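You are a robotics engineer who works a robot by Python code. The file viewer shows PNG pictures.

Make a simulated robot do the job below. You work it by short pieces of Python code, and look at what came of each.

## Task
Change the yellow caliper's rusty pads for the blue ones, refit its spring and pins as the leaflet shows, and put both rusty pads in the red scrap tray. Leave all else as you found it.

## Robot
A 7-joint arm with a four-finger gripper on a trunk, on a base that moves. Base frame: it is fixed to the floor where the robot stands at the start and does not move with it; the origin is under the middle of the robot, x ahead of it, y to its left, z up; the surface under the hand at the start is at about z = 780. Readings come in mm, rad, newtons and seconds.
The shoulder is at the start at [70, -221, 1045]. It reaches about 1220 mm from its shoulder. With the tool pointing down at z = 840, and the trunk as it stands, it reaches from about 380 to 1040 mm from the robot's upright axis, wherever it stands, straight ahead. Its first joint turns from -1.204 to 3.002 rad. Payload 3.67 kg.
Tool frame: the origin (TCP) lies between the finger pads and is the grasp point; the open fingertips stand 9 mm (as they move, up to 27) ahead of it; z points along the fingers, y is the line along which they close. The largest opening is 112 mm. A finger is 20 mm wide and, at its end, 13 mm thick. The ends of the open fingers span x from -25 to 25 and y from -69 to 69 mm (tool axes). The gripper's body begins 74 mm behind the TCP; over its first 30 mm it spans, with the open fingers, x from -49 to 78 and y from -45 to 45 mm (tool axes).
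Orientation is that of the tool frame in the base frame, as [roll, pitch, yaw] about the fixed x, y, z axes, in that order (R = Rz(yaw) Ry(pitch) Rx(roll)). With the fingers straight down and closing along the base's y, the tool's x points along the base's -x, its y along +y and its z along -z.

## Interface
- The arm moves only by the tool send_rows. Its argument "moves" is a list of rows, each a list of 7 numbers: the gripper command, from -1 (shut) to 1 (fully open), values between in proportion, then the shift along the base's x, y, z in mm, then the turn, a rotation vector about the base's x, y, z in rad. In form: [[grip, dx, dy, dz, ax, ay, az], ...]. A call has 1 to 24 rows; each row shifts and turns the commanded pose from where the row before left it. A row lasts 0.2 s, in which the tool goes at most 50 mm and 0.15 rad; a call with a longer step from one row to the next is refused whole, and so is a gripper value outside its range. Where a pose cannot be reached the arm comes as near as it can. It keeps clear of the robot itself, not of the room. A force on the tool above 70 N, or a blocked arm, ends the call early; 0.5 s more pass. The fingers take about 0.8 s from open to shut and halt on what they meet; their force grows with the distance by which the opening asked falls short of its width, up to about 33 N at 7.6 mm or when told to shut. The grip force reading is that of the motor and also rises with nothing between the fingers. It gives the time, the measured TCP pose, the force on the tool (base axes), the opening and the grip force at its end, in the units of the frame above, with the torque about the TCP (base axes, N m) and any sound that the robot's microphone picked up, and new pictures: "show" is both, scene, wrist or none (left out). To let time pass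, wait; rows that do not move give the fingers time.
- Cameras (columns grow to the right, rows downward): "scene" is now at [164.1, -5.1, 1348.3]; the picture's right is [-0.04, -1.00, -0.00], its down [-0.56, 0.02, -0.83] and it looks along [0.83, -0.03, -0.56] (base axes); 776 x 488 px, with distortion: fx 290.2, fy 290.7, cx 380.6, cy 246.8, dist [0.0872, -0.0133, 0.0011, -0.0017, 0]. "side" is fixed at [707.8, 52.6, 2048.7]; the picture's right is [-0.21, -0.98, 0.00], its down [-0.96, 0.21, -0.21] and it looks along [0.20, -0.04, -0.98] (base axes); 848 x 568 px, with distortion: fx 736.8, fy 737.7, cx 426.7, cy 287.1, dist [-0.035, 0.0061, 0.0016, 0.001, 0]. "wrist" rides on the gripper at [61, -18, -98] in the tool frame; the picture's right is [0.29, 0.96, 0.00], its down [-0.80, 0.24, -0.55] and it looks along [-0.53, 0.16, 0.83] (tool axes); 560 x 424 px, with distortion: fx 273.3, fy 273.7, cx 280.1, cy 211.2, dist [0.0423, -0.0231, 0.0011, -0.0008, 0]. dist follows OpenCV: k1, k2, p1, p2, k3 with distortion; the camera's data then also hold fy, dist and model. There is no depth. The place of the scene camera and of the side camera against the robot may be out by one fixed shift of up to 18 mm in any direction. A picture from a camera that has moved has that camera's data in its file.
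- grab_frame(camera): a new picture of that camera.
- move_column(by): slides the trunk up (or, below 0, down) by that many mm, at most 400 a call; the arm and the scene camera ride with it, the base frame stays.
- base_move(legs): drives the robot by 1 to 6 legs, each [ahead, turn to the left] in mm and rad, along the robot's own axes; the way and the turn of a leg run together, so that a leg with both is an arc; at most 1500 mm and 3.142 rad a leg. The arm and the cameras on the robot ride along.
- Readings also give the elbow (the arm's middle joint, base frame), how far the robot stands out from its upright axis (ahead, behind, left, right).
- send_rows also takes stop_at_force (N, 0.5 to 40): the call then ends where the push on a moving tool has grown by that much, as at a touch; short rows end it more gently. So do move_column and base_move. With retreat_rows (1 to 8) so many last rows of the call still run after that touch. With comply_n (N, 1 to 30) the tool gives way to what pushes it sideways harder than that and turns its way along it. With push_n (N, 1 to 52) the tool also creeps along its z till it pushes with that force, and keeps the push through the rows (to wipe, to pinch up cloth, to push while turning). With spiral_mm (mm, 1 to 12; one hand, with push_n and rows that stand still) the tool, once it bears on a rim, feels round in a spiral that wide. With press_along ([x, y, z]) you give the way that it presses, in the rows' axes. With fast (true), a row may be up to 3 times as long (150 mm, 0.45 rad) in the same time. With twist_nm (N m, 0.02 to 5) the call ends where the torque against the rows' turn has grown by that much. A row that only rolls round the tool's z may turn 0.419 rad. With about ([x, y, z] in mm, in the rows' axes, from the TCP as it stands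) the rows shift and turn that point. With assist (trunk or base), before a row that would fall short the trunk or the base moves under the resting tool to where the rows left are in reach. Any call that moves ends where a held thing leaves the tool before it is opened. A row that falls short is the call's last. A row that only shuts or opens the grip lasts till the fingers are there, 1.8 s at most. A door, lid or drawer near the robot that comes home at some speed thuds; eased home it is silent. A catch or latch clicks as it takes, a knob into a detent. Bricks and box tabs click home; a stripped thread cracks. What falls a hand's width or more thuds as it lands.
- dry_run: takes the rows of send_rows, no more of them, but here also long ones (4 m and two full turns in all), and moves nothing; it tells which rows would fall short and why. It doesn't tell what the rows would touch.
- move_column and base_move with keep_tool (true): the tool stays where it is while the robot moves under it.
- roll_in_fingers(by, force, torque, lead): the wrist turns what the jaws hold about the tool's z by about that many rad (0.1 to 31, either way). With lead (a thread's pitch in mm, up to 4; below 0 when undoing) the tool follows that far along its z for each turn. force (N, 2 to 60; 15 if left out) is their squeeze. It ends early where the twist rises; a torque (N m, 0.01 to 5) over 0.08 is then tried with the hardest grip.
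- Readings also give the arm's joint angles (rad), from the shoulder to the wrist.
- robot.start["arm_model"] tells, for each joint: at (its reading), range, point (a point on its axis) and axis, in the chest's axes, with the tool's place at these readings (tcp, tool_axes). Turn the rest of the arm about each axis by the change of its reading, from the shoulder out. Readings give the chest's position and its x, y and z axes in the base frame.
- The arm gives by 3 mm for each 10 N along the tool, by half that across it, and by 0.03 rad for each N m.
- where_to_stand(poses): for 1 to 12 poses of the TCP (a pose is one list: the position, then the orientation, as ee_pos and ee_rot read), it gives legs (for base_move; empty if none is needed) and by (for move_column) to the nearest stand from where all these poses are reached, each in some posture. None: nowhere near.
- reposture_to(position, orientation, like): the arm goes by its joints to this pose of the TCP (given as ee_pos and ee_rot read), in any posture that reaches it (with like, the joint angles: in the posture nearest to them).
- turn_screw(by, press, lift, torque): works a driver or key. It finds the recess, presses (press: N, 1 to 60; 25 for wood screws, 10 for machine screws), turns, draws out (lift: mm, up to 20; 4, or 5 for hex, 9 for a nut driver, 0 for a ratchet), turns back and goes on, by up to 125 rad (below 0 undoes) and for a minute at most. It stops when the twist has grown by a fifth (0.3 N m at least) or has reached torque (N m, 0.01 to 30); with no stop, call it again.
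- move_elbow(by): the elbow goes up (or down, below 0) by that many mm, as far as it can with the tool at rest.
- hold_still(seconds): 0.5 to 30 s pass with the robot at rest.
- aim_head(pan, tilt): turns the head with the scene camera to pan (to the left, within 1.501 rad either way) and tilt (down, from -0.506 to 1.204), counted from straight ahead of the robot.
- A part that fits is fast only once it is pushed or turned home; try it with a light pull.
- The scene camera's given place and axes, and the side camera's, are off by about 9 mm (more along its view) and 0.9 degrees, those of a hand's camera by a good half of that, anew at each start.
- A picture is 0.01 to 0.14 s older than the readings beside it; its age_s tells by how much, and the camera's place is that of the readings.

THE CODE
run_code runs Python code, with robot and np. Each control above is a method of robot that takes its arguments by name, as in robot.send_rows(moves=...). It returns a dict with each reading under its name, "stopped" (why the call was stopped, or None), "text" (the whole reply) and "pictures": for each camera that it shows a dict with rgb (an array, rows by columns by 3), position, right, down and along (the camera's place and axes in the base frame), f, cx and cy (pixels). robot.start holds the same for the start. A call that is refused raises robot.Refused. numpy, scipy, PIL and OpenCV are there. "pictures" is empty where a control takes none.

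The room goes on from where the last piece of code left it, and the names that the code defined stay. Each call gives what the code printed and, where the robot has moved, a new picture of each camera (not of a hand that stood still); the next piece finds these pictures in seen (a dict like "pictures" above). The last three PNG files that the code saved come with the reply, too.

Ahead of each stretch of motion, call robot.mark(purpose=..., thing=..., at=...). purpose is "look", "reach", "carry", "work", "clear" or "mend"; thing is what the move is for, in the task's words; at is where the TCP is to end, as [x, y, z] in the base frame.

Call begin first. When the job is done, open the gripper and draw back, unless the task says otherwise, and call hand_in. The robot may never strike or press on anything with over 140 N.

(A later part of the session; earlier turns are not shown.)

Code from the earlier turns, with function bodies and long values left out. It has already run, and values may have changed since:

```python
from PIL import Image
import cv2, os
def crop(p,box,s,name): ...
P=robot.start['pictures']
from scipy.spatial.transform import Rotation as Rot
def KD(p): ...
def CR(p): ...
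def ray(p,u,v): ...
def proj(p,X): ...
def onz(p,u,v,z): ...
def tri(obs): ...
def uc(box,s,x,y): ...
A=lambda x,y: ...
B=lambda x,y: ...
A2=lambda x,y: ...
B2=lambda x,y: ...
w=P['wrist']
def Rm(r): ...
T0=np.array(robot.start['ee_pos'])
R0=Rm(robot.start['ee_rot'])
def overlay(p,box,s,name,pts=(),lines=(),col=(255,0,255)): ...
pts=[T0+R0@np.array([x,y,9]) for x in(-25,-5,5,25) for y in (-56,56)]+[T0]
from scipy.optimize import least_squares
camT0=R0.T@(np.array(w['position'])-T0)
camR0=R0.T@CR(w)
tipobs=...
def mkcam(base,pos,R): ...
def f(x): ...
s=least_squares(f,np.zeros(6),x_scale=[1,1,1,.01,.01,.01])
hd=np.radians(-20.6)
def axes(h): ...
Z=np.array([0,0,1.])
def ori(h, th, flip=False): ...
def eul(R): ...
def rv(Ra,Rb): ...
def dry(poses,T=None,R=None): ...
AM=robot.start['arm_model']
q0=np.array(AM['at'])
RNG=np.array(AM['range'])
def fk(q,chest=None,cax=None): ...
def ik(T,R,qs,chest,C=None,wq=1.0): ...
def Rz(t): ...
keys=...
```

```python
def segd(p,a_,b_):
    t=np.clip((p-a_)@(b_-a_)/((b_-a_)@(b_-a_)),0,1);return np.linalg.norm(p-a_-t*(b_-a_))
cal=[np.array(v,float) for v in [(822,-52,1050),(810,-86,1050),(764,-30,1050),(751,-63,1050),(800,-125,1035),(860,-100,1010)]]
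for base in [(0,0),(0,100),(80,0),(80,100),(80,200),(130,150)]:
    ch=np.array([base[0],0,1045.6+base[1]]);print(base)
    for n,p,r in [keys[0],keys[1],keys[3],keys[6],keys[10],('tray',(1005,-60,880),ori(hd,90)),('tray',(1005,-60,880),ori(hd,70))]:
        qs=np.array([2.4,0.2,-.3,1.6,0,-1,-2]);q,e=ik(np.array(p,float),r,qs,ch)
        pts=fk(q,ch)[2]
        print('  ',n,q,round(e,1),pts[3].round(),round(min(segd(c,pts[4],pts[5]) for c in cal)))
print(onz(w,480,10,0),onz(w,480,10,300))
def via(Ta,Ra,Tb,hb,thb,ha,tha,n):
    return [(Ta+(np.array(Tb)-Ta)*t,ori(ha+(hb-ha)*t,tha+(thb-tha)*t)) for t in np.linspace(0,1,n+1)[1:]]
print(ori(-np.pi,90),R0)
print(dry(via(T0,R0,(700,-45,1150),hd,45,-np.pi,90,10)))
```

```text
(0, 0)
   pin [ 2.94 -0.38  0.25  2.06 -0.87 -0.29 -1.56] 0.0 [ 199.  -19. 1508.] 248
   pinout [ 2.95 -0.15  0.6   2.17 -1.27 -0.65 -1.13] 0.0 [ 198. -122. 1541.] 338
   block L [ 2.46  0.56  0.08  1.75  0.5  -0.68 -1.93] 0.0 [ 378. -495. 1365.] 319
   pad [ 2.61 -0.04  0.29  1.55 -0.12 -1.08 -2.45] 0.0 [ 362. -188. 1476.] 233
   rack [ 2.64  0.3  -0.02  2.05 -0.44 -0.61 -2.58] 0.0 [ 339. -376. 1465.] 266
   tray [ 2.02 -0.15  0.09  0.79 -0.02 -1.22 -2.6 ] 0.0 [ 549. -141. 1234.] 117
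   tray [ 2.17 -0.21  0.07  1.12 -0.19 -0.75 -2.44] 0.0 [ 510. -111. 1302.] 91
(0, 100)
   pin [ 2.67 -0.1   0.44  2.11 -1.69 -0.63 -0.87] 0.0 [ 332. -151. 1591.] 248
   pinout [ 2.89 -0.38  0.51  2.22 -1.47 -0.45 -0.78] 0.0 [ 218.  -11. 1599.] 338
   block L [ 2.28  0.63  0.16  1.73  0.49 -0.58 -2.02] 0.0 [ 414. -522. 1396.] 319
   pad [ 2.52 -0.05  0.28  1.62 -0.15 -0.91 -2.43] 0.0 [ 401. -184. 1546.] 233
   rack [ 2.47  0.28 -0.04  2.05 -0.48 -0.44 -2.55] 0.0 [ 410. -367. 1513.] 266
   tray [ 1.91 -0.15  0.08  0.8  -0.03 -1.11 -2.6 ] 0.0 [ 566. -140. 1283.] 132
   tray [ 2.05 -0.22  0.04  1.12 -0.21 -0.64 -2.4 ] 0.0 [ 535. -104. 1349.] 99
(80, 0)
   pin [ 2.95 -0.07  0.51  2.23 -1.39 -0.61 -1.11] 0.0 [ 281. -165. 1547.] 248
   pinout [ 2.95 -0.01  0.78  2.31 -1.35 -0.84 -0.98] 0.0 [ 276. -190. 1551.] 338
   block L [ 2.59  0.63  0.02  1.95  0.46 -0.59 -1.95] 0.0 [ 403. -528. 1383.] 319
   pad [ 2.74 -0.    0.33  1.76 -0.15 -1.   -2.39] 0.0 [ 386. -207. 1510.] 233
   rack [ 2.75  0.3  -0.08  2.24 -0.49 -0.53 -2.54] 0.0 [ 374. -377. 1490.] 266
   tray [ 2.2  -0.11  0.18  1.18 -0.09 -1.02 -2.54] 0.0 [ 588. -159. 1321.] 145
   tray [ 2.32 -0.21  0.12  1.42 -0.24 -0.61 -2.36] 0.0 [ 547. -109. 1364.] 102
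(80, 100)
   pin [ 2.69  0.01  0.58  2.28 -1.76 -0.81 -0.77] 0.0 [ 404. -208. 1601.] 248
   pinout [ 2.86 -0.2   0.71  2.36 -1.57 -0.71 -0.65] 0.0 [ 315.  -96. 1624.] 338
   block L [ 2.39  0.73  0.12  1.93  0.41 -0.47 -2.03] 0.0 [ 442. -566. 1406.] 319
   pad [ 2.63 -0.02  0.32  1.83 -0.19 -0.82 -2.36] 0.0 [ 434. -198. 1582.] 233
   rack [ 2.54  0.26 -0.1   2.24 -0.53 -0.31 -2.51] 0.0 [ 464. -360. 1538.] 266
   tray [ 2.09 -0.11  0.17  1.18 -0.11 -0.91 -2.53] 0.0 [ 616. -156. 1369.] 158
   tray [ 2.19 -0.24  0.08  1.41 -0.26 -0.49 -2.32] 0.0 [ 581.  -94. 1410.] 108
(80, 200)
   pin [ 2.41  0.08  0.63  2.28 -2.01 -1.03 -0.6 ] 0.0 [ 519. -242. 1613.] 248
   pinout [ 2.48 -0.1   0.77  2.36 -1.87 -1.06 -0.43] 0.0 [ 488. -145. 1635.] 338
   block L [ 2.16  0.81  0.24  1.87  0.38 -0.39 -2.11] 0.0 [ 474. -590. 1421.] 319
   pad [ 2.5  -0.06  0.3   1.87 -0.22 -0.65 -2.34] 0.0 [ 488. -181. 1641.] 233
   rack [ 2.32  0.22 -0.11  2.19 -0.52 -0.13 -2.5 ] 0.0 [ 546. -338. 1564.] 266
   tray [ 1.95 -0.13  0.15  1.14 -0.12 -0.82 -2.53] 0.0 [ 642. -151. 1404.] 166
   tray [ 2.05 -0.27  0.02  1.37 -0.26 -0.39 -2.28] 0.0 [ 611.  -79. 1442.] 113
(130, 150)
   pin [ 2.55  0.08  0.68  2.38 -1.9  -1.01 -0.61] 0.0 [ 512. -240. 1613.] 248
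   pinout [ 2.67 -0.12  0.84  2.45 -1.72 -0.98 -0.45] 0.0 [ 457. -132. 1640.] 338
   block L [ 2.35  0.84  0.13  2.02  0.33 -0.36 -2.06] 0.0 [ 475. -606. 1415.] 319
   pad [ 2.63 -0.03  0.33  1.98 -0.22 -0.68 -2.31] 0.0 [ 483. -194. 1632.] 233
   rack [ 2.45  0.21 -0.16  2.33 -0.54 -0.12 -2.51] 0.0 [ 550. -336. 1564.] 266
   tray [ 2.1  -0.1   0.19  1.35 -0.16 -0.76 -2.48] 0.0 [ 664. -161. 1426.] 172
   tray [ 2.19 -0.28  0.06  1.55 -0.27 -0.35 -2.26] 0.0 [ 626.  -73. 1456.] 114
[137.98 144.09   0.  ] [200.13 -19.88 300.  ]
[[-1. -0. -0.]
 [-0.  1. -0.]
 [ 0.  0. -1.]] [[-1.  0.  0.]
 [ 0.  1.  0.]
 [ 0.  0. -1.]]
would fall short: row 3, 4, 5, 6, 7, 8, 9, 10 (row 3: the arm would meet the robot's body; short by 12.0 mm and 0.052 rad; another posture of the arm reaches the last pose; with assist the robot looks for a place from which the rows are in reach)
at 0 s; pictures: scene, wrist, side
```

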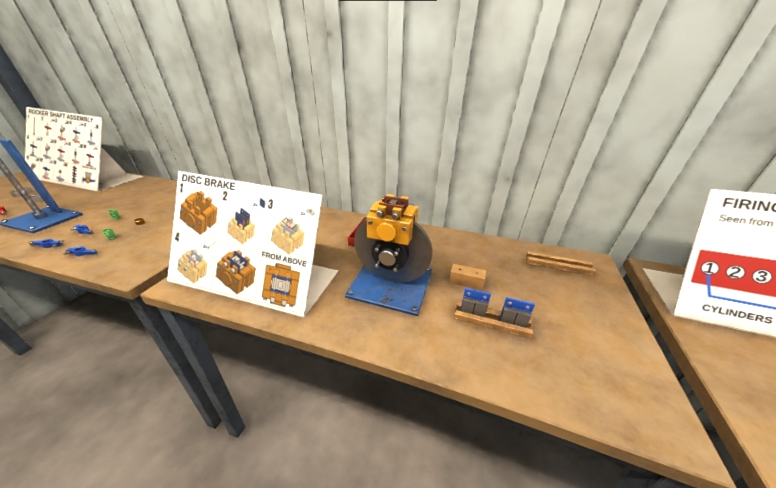

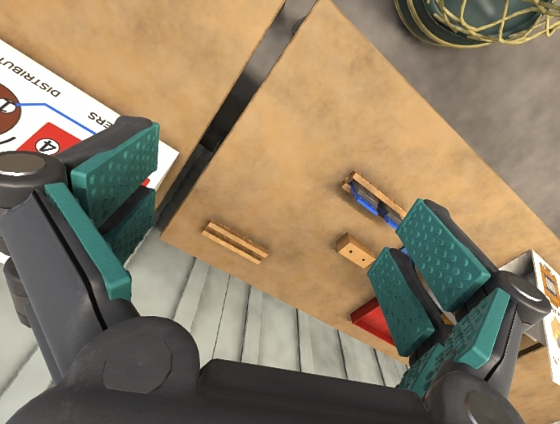

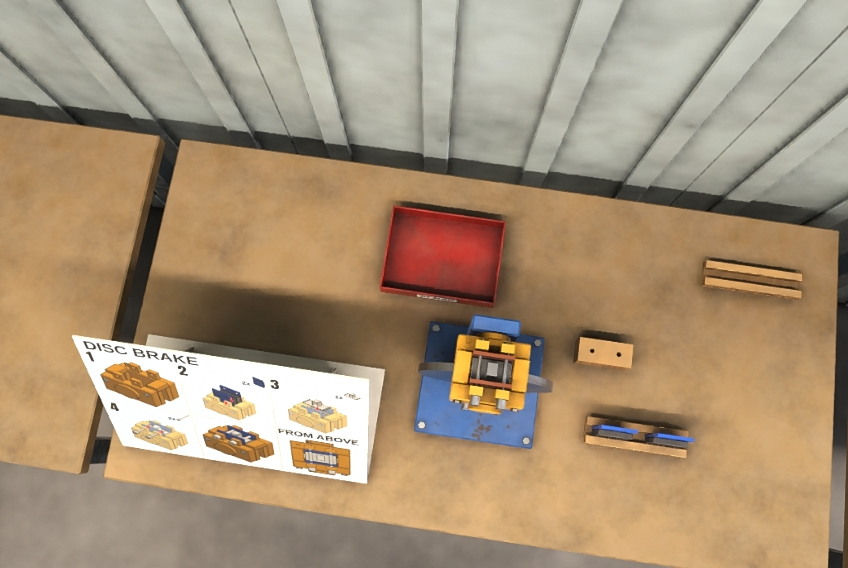

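```python
p1=[((680,-330,1180),ori(-np.pi+1.0,90)),((720,-150,1160),ori(-np.pi+2.0,85)),((700,-45,1130),ori(hd,60))]
p2=[((720,-45,1050),ori(hd,45)),((630,20,1050),ori(hd,45))]
p3=[((680,-200,1050),ori(hd-.7,90)),((790,-290,980),ori(hd-np.pi/2,135)),((790,-290,890),ori(hd-np.pi/2,135))]
print(dry(p1));print(dry(p1+p2));print(dry(p1+p2+p3))
p4=[((780,-50,1060),ori(hd,90)),((780,-50,1160),ori(hd,90)),((1010,-50,1160),ori(hd,90)),((1010,-50,870),ori(hd,90))]
print(dry(p1+p2+p4))
p5=[((780,-50,1160),ori(hd,90)),((640,-330,1000),ori(hd,90)),((640,-330,870),ori(hd,90))]
print(dry(p1+p5))
```

```text
every row is in reach
would fall short: row 4 (row 4: the arm would meet the robot's body; short by 49.0 mm and 0.14 rad; another posture of the arm reaches the last pose; with assist the robot looks for a place from which the rows are in reach)
would fall short: row 4 (row 4: the arm would meet the robot's body; short by 49.0 mm and 0.14 rad; another posture of the arm reaches the last pose; with assist the robot looks for a place from which the rows are in reach)
would fall short: row 4, 8 (row 4: the arm would meet the robot's body; short by 49.0 mm and 0.14 rad; another posture of the arm reaches the last pose; with assist the robot looks for a place from which the rows are in reach)
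every row is in reach
at 0 s; pictures: scene, wrist, side
```

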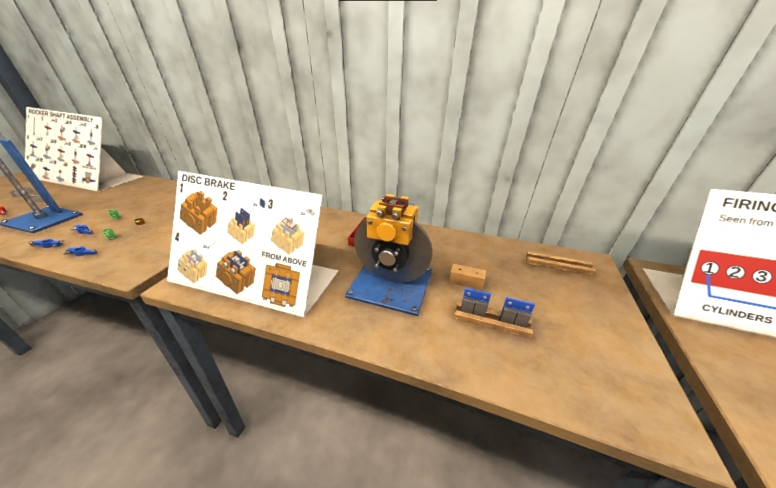

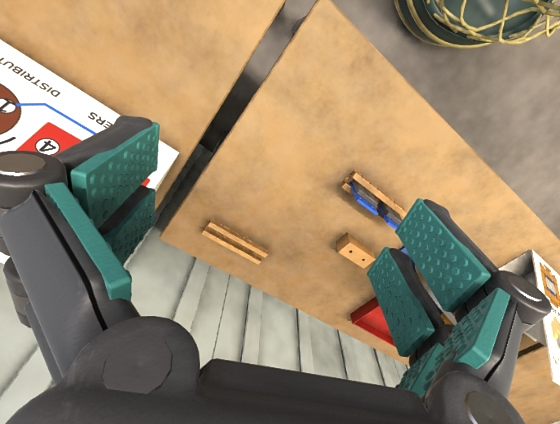

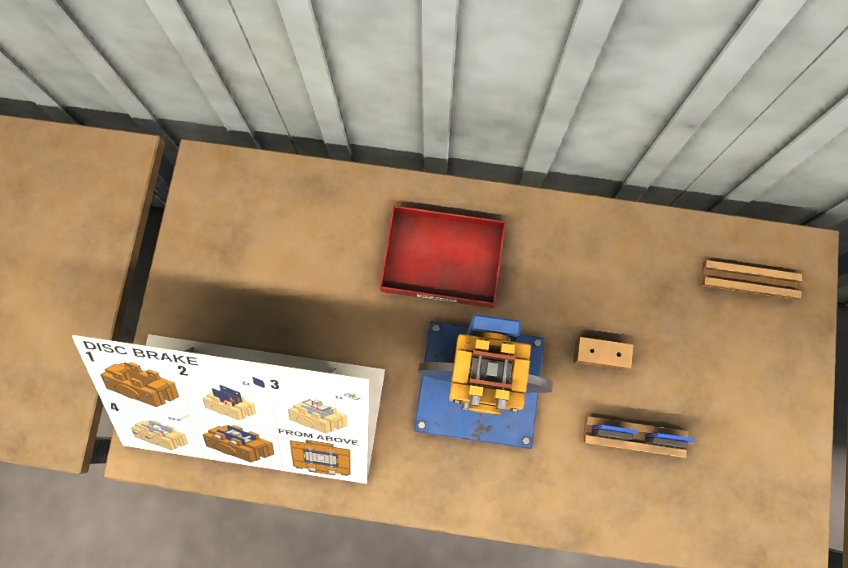

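```python
def shifted(ps,dx,dz,t=0):
    return [(Rz(-t)@(np.array(p,float)-np.array([dx,0,dz])),Rz(-t)@r) for p,r in ps]
p1=[((680,-330,1230),ori(-np.pi+1.0,90)),((720,-150,1180),ori(-np.pi+2.0,85)),((700,-45,1130),ori(hd,60))]
p2=[((720,-45,1035),ori(hd,40)),((620,25,1035),ori(hd,40))]
p6=[((640,-330,1000),ori(hd,90)),((720,-200,1160),ori(hd-1.6,90)),((780,-50,1160),ori(hd,90,True)),((780,-50,1060),ori(hd,90,True))]
for c in [(0,150,0),(0,220,0),(60,200,0),(0,150,.3),(30,200,.3)]:
    print(c)
    for ps in (p1+p2+p3,p1+p2+p4,p1+p5+p6): 
        try: print('   ',dry(shifted(ps,*c))[:170])
        except robot.Refused as e: print(e)
```

```text
(0, 150, 0)
    would fall short: row 4 (row 4: the arm would meet the robot's body; short by 92.0 mm and 0.332 rad; another posture of the arm reaches the last pose; with assist the rob
    would fall short: row 4 (row 4: the arm would meet the robot's body; short by 92.0 mm and 0.332 rad; another posture of the arm reaches the last pose; with assist the rob
    every row is in reach
(0, 220, 0)
    would fall short: row 3 (row 3: the arm would meet the robot's body; short by 46.0 mm and 0.349 rad; another posture of the arm reaches the last pose; with assist the rob
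    would fall short: row 3 (row 3: the arm would meet the robot's body; short by 46.0 mm and 0.349 rad; another posture of the arm reaches the last pose; with assist the rob
    would fall short: row 3 (row 3: the arm would meet the robot's body; short by 46.0 mm and 0.349 rad; another posture of the arm reaches the last pose; with assist the rob
(60, 200, 0)
    would fall short: row 3 (row 3: the arm would meet the robot's body; short by 24.0 mm and 0.175 rad; another posture of the arm reaches the last pose; with assist the rob
    would fall short: row 3 (row 3: the arm would meet the robot's body; short by 24.0 mm and 0.175 rad; another posture of the arm reaches the last pose; with assist the rob
    would fall short: row 3 (row 3: the arm would meet the robot's body; short by 24.0 mm and 0.175 rad; another posture of the arm reaches the last pose; with assist the rob
(0, 150, 0.3)
    would fall short: row 4 (row 4: the arm would meet the robot's body; short by 96.0 mm and 0.332 rad; another posture of the arm reaches the last pose; with assist the rob
    would fall short: row 4 (row 4: the arm would meet the robot's body; short by 96.0 mm and 0.332 rad; another posture of the arm reaches the last pose; with assist the rob
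    every row is in reach
(30, 200, 0.3)
    would fall short: row 3 (row 3: the arm would meet the robot's body; short by 12.0 mm and 0.105 rad; another posture of the arm reaches the last pose; with assist the rob
    would fall short: row 3 (row 3: the arm would meet the robot's body; short by 12.0 mm and 0.105 rad; another posture of the arm reaches the last pose; with assist the rob
    would fall short: row 3 (row 3: the arm would meet the robot's body; short by 12.0 mm and 0.105 rad; another posture of the arm reaches the last pose; with assist the rob
at 0 s; pictures: scene, wrist, side
```

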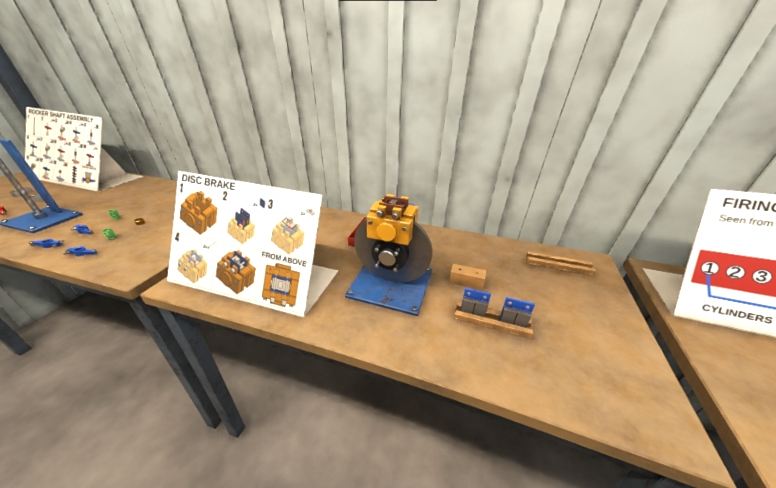

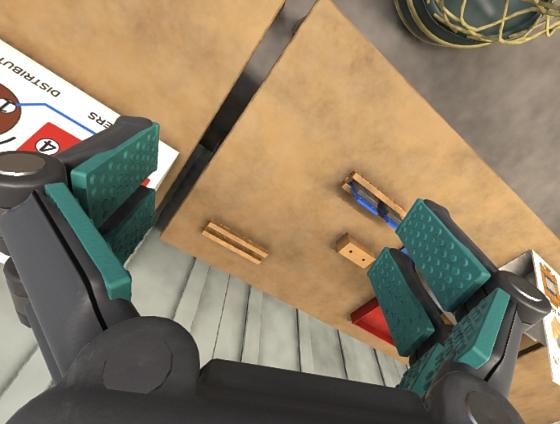

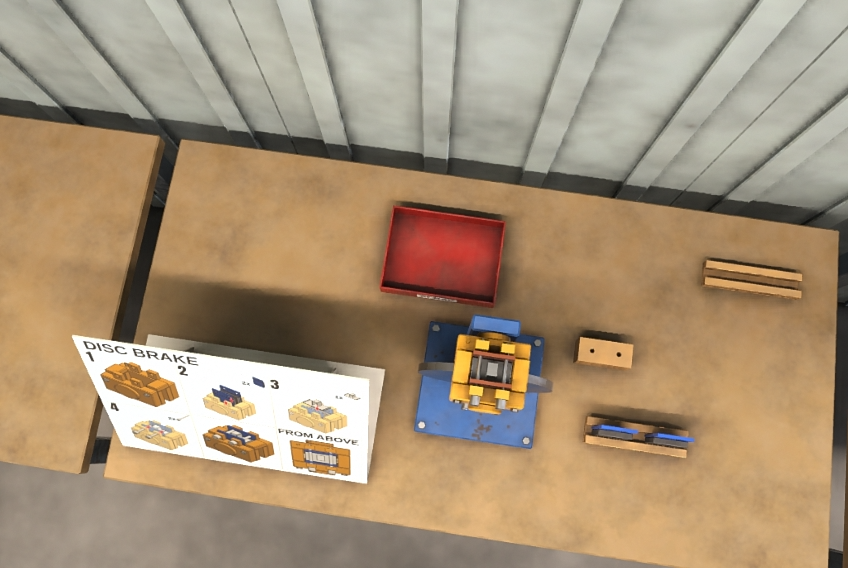

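```python
def swivel(q,ch):
    pts=fk(q,ch)[2];s_,e_,w_=pts[1],pts[3],pts[5]
    n=(w_-s_)/np.linalg.norm(w_-s_);u=Z-n*(n@Z);u/=np.linalg.norm(u);r=np.cross(n,u)
    return np.degrees(np.arctan2((e_-s_)@r,(e_-s_)@u))
def iks(T,R,sw,qs,ch):
    def f(q):
        t,r,_=fk(q,ch); return np.r_[(t-T),300*rv(r,R),0.3*(swivel(q,ch)-sw)]
    s=least_squares(f,qs,bounds=(RNG[:,0]+.01,RNG[:,1]-.005)); return s.x,np.linalg.norm(s.fun[:6])
ch=np.array([0.4,0.6,1045.6]);print(swivel(q0,ch))
W1=(np.array([720,-270,1170.]),ori(np.radians(-105),85))
for sw in(25,40):
  for n,p,r in [('w1',*W1),keys[0],keys[1],keys[3],keys[6],keys[7],keys[10],keys[11],('tray',(1005,-60,880),ori(hd,90)),('tray',(1005,-60,880),ori(hd-1.2,120))]:
        q,e=iks(np.array(p,float),r,sw,np.array([2.4,0.5,.5,1.6,-.5,-1,-1]),ch)
        pts=fk(q,ch)[2]
        print('  ',n,q,round(e,1),pts[3].round(),round(min(segd(c,pts[4],pts[5]) for c in cal)))
```

```text
-15.596529391010575
   w1 [ 2.79  0.32  0.28  1.63 -0.48 -1.32 -0.99] 0.0 [ 273. -373. 1501.] 385
   pin [ 2.67  0.18  0.66  2.07 -1.58 -0.93 -1.17] 0.0 [ 330. -292. 1492.] 248
   pinout [ 2.7   0.14  0.84  2.17 -1.52 -1.05 -1.03] 0.0 [ 316. -265. 1503.] 338
   block L [ 2.46  0.53  0.05  1.75  0.56 -0.7  -1.97] 0.0 [ 382. -482. 1372.] 319
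   pad [ 2.53  0.16  0.53  1.55 -0.46 -1.15 -2.2 ] 0.0 [ 394. -283. 1450.] 233
   padflip [ 2.53  0.16  0.53  1.55 -0.46 -1.15  0.94] 0.0 [ 394. -283. 1450.] 233
   rack [ 2.64  0.45  0.08  2.05 -0.71 -0.7  -2.36] 0.0 [ 328. -445. 1439.] 266
   rackflip [ 2.64  0.45  0.08  2.05 -0.71 -0.7   0.78] 0.0 [ 328. -445. 1439.] 266
   tray [ 1.97  0.    0.48  0.8  -0.46 -1.25 -2.43] 0.0 [ 561. -205. 1220.] 117
   tray [ 1.98  0.12  0.42  0.87  0.1  -1.12 -1.56] 0.0 [ 559. -270. 1220.] 142
   w1 [ 2.72  0.49  0.49  1.63 -0.69 -1.42 -0.83] 0.0 [ 291. -448. 1459.] 385
   pin [ 2.52  0.34  0.85  2.07 -1.69 -1.16 -1.19] 0.0 [ 382. -367. 1437.] 248
   pinout [ 2.51  0.27  1.01  2.17 -1.63 -1.29 -1.03] 0.0 [ 385. -330. 1447.] 338
   block L [ 2.42  0.72  0.25  1.75  0.15 -0.63 -1.66] 0.0 [ 358. -557. 1321.] 319
   pad [ 2.42  0.3   0.75  1.55 -0.7  -1.25 -2.03] 0.0 [ 424. -349. 1407.] 233
   padflip [ 2.42  0.3   0.75  1.55 -0.7  -1.25  1.11] 0.0 [ 424. -349. 1407.] 233
   rack [ 2.6   0.67  0.25  2.05 -0.98 -0.88 -2.14] 0.0 [ 315. -534. 1382.] 266
   rackflip [ 2.6   0.67  0.25  2.05 -0.98 -0.88  1.  ] 0.0 [ 315. -534. 1382.] 266
   tray [ 1.92  0.08  0.72  0.8  -0.73 -1.31 -2.34] 0.0 [ 569. -239. 1197.] 114
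   tray [ 1.92  0.21  0.67  0.87 -0.19 -1.13 -1.44] 0.0 [ 562. -309. 1195.] 146
at 0 s; pictures: none, as the robot has not moved
```

```python
LOG={}
class S: pass
def upd(o):
    S.o=o;S.T=np.array(o['ee_pos'],float);S.R=Rm(o['ee_rot']);return o
def brief(o): print('t',o['clock'],'pos',o['ee_pos'],'rot',o['ee_rot'],'F',o['ft_force'],'Tq',o['wrist_torque'],'w',o['width'],'gf',o['finger_force'],'q',o['joint angles'],'stop',o['stopped'], [ln for ln in o['text'].split('\n') if 'sound' in ln or 'short' in ln or 'heard' in ln])
def snap(name):
    d={}
    for c in('wrist','side','scene'):
        o=robot.grab_frame(camera=c);d[c]=o['pictures'][c]
    d['T']=S.T.copy();d['R']=S.R.copy();d['o']=S.o;LOG[name]=d;return d
LOG['start']=dict(P,T=T0,R=R0,o=robot.start)
qW1,_=iks(*W1,35,np.array([2.4,0.5,.5,1.6,-.5,-1,-1]),ch)
robot.mark(purpose='reach',thing='right pin of the caliper',at=[710,-48,1040])
o=upd(robot.reposture_to(position=W1[0].tolist(),orientation=eul(W1[1]).tolist(),like=qW1.tolist()));print(o['text'])
d=snap('w1');crop(d['wrist'],(0,0,560,424),2.5,'a.png')
```

```text
clock: 3.5
ee_pos: [721.6, -269.8, 1168.8]
ee_rot: [3.14, -0.084, -1.836]
ft_force: [0.6, -0.9, -0.1]
wrist_torque: [0.01, 0.03, 0.01]
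width: 112.2
finger_force: 0.0
joint angles: [2.733, 0.457, 0.456, 1.625, -0.651, -1.405, -0.85]
elbow: [287.1, -436.3, 1466.4]
trunk travel left (down, up): [-493.0, 347.0]
robot x, y, heading: [2.9, -0.0, 0.001]
stands out: [803.0, 280.0, 300.0, 530.0]
chest position: [0.5, 0.6, 1046.0]
chest axes: [[1.0, 0.0, -0.0002], [0.0, 1.0, 0.0002], [0.0002, -0.0002, 1.0]]
head pan, tilt: [-0.042, 0.592]
at 4 s; pictures: scene, wrist, side, a.png
```

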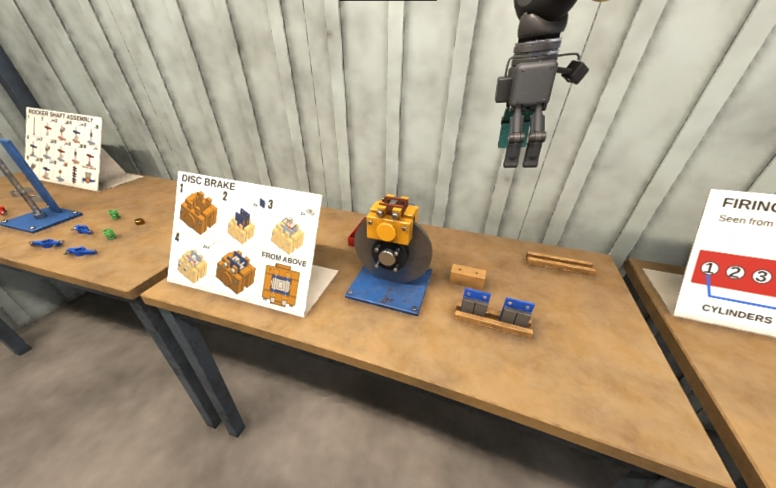

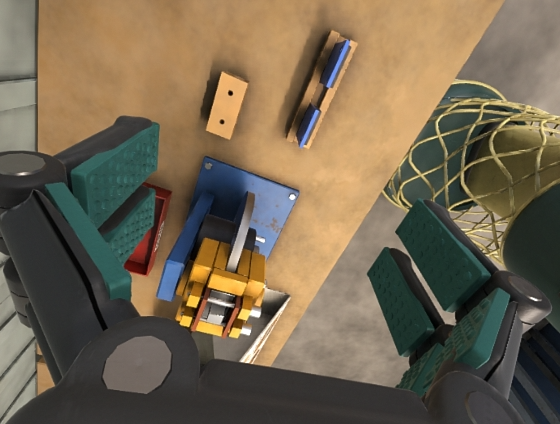

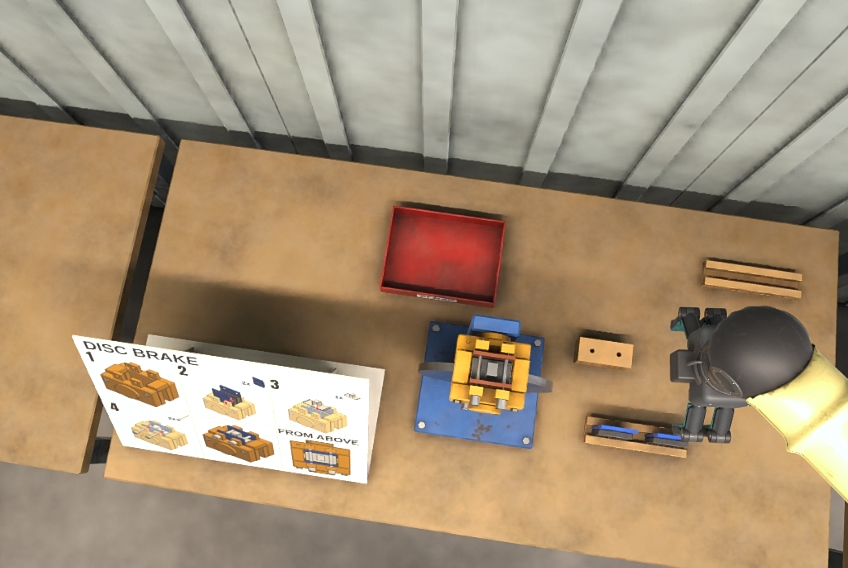

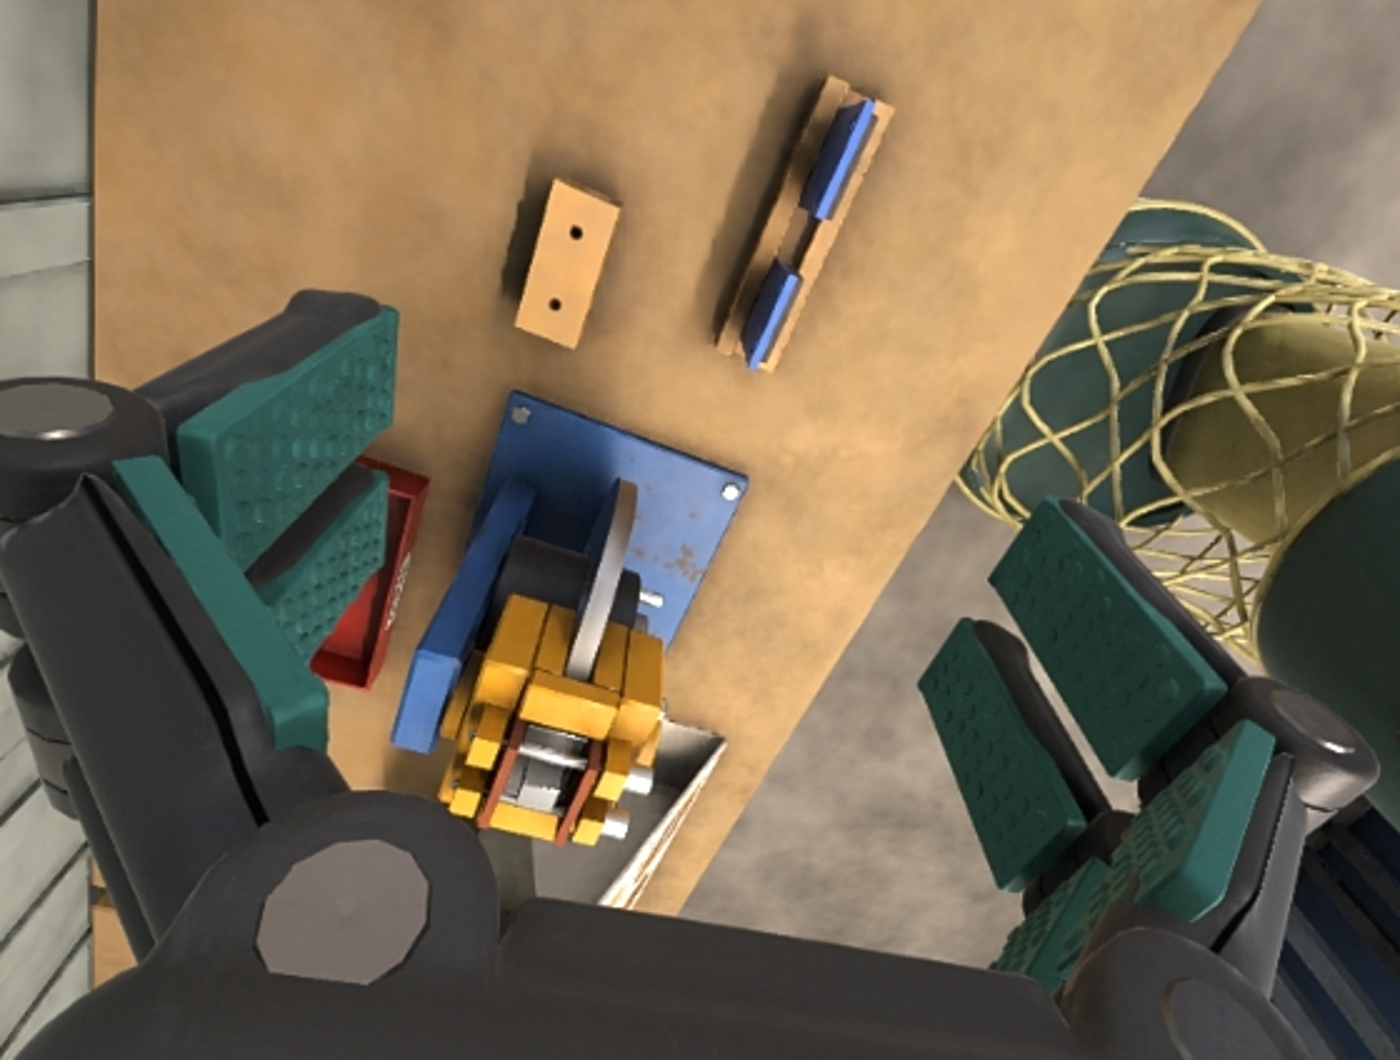

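```python
S.g=1.0;S.Tc=S.T.copy();S.Rc=S.R.copy()
def gw(wd): return float(np.clip(wd/56.0-1,-1,1))
def plan(wps,v=40,wv=0.13,blend=25,T=None,R=None,ease=True):
    T=S.Tc if T is None else T;R=S.Rc if R is None else R
    Ts=[T];Qs=[Rot.from_matrix(R).as_quat()]
    for p,r in wps:
        p=np.array(p,float);r=R if r is None else r;w_=rv(R,r)
        n=max(1,int(np.ceil(40*max(np.linalg.norm(p-T)/v,np.linalg.norm(w_)/wv))))
        for t in np.linspace(0,1,n+1)[1:]:
            Ts.append(T+(p-T)*t);q=(Rot.from_rotvec(w_*t)*Rot.from_matrix(R)).as_quat()
            Qs.append(q if q@Qs[-1]>0 else -q)
        T,R=p,r
    X=np.c_[np.array(Ts),np.array(Qs)];N=len(X)-1;k=min(int(40*blend/v),N)
    if k>0 and len(wps)>1:
        Y=np.r_[2*X[0]-X[k:0:-1],X,2*X[-1]-X[-2:-k-2:-1]]
        X=np.array([Y[i:i+2*k+1].mean(0) for i in range(N+1)])
    n=max(1,int(np.ceil(N/40-1e-9)))
    if ease and n>=2: wts=np.r_[.5,np.ones(n-1),.5]
    else: wts=np.ones(n)
    u=np.cumsum(wts)/wts.sum()*N
    Y=np.array([np.interp(u,np.arange(N+1),X[:,j]) for j in range(7)]).T
    return [(y[:3],Rot.from_quat(y[3:]).as_matrix()) for y in Y]
def go(wps,g=None,v=40,wv=0.13,blend=25,still=0,gspan=(0,1),check=True,ease=True,**kw):
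    ps=plan(wps,v,wv,blend,ease=ease);T,R=S.Tc,S.Rc;rows=[];g=S.g if g is None else g
    for i,(p,r) in enumerate(ps):
        f=np.clip(((i+1)/len(ps)-gspan[0])/max(gspan[1]-gspan[0],1e-6),0,1)
        rows.append([float(x) for x in (S.g+(g-S.g)*f,*(p-T),*rv(R,r))]);T,R=p,r
    rows+=[[float(g),0,0,0,0,0,0]]*still
    if check:
        idx=np.unique(np.linspace(0,len(ps)-1,min(len(ps),24)).round().astype(int))
        t=dry([ps[i] for i in idx],S.Tc,S.Rc)
        if 'every row is in reach' not in t: raise RuntimeError(t)
    for i in range(0,len(rows),24):
        o=upd(robot.send_rows(moves=rows[i:i+24],**kw))
        if o['stopped']: break
    S.g=g
    if o['stopped'] or any(k in kw for k in('comply_n','push_n')): S.Tc,S.Rc=S.T.copy(),S.R.copy()
    else: S.Tc,S.Rc=T.copy(),R.copy()
    brief(o);print('   err',S.T-T,np.degrees(rv(R,S.R)))
    return o
go([((745,-85,1108),ori(np.radians(-55),68))])
d=snap('w2');crop(d['wrist'],(0,0,560,424),2.5,'a.png')
```

```text
t 5.8 pos [742.1, -84.0, 1110.4] rot [-3.141, -0.389, -0.957] F [0.0, 0.9, -0.5] Tq [0.01, -0.02, 0.02] w 112.2 gf 0.1 q [2.611, 0.229, 0.679, 1.714, -0.939, -1.26, -1.278] stop None []
   err [-2.9  1.   2.4] [-0.22 -0.19  0.18]
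at 6 s; pictures: scene, wrist, side, a.png
```

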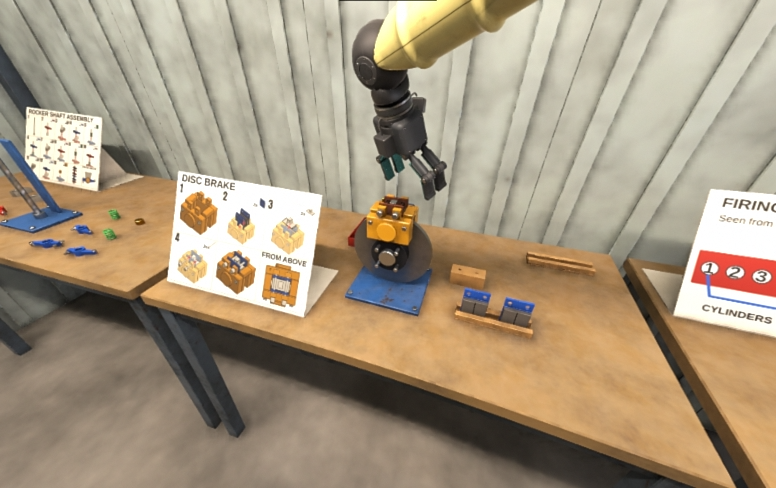

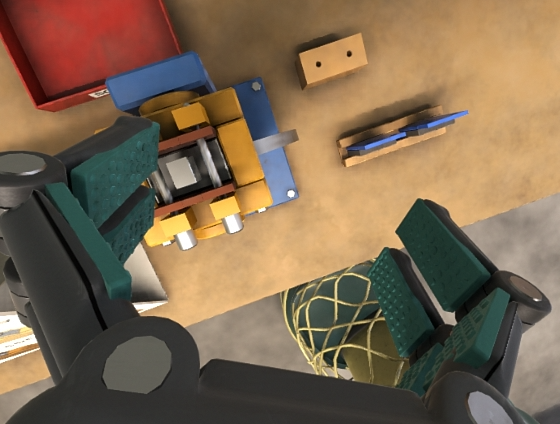

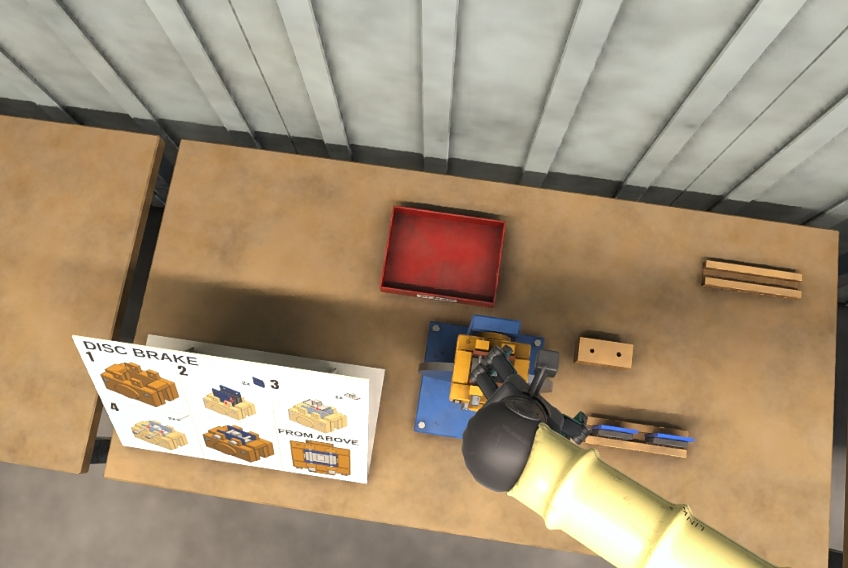

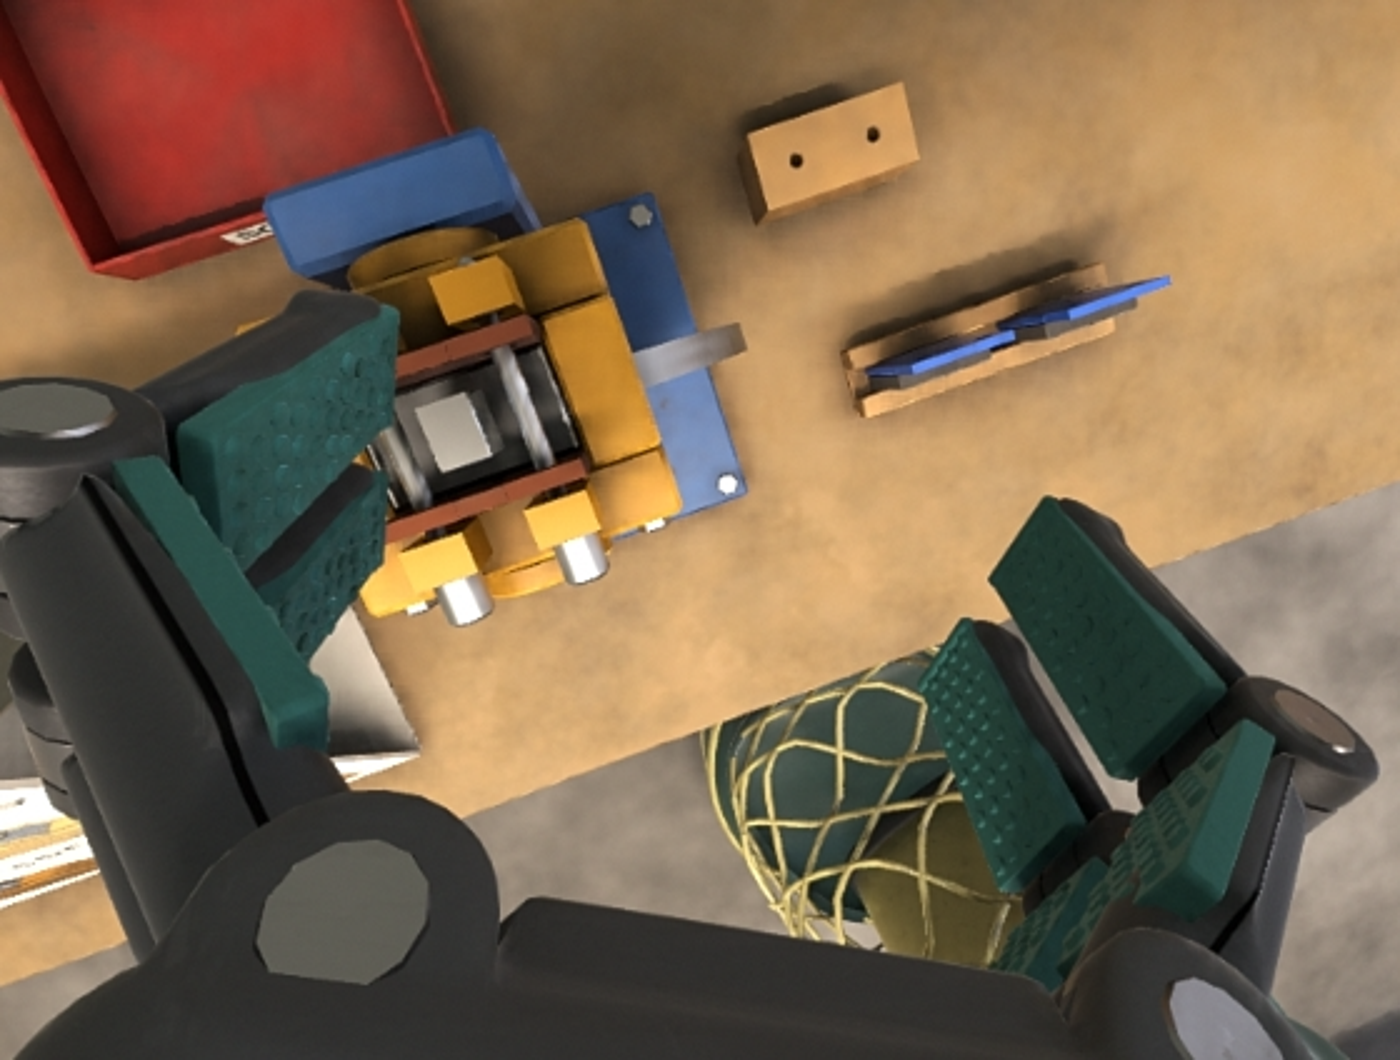

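```python
S.Tc=S.Tc+(W1[0]-LOG['w1']['T']);S.Rc=S.Rc@LOG['w1']['R'].T@W1[1]
go([((676,-34,1070),ori(hd,43))],g=gw(21),gspan=(.2,1))
d=snap('w3');crop(d['wrist'],(0,0,560,424),2.5,'a.png')
```

```text
t 7.6 pos [676.2, -34.8, 1069.4] rot [3.133, -0.817, -0.352] F [-0.1, -0.9, 0.7] Tq [-0.01, 0.01, -0.01] w 20.9 gf 0.0 q [2.782, 0.122, 0.66, 2.138, -1.525, -0.895, -1.127] stop None []
   err [ 0.2 -0.8 -0.6] [-0.25  0.29  0.07]
at 8 s; pictures: scene, wrist, side, a.png
```

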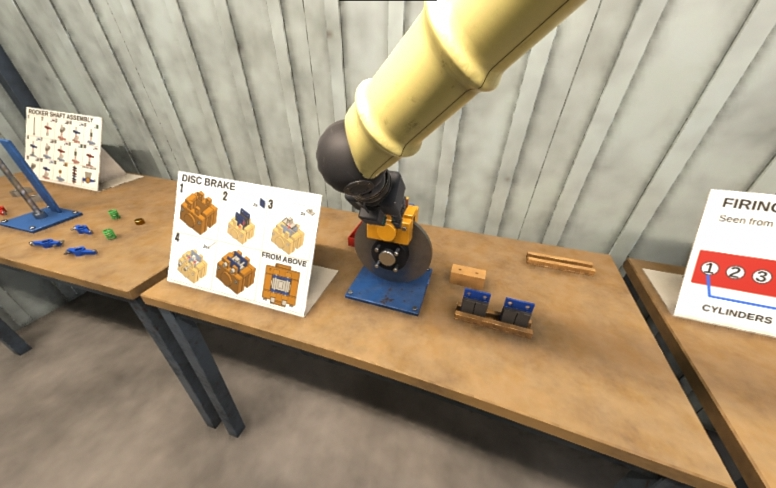

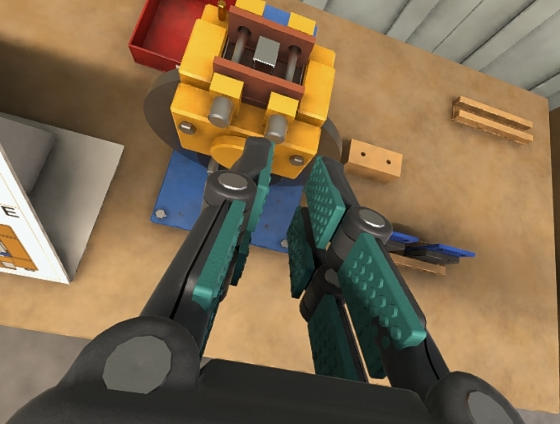

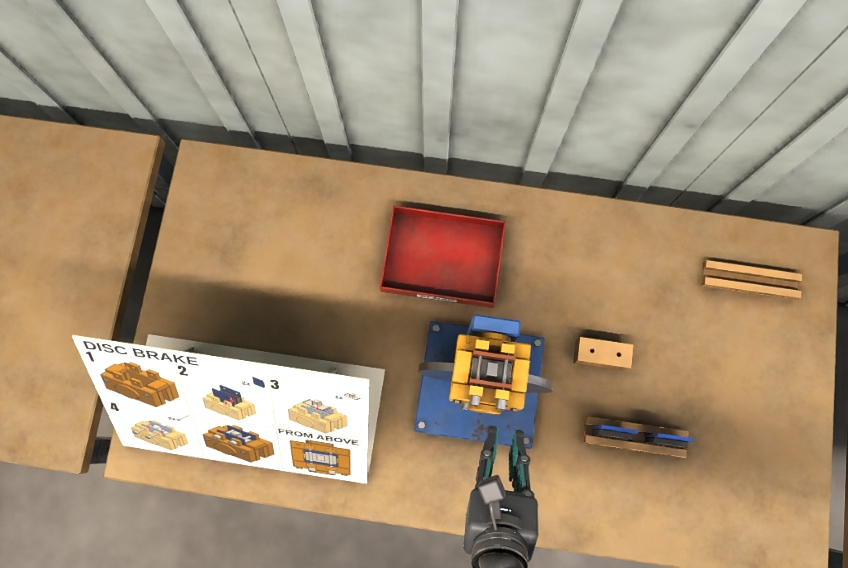

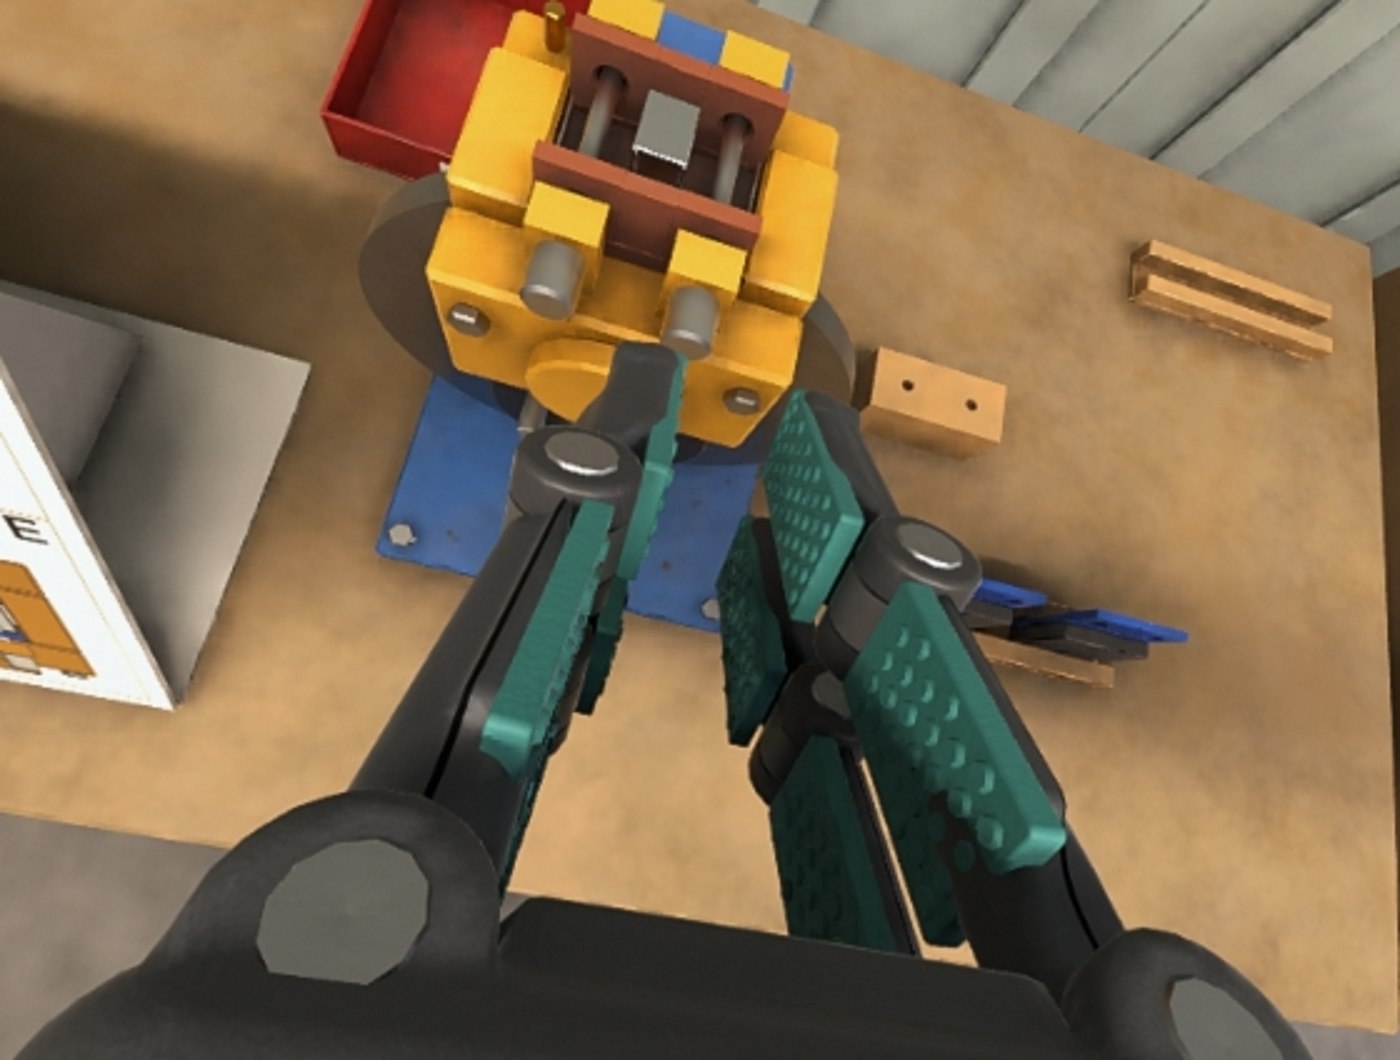

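```python
crop(LOG['w1']['wrist'],(160,230,280,350),9,'a.png')
crop(LOG['w2']['wrist'],(130,80,310,260),7,'b.png')
crop(LOG['w3']['wrist'],(165,0,345,180),7,'c.png')
```

```text
at 8 s; pictures: a.png, b.png, c.png
```

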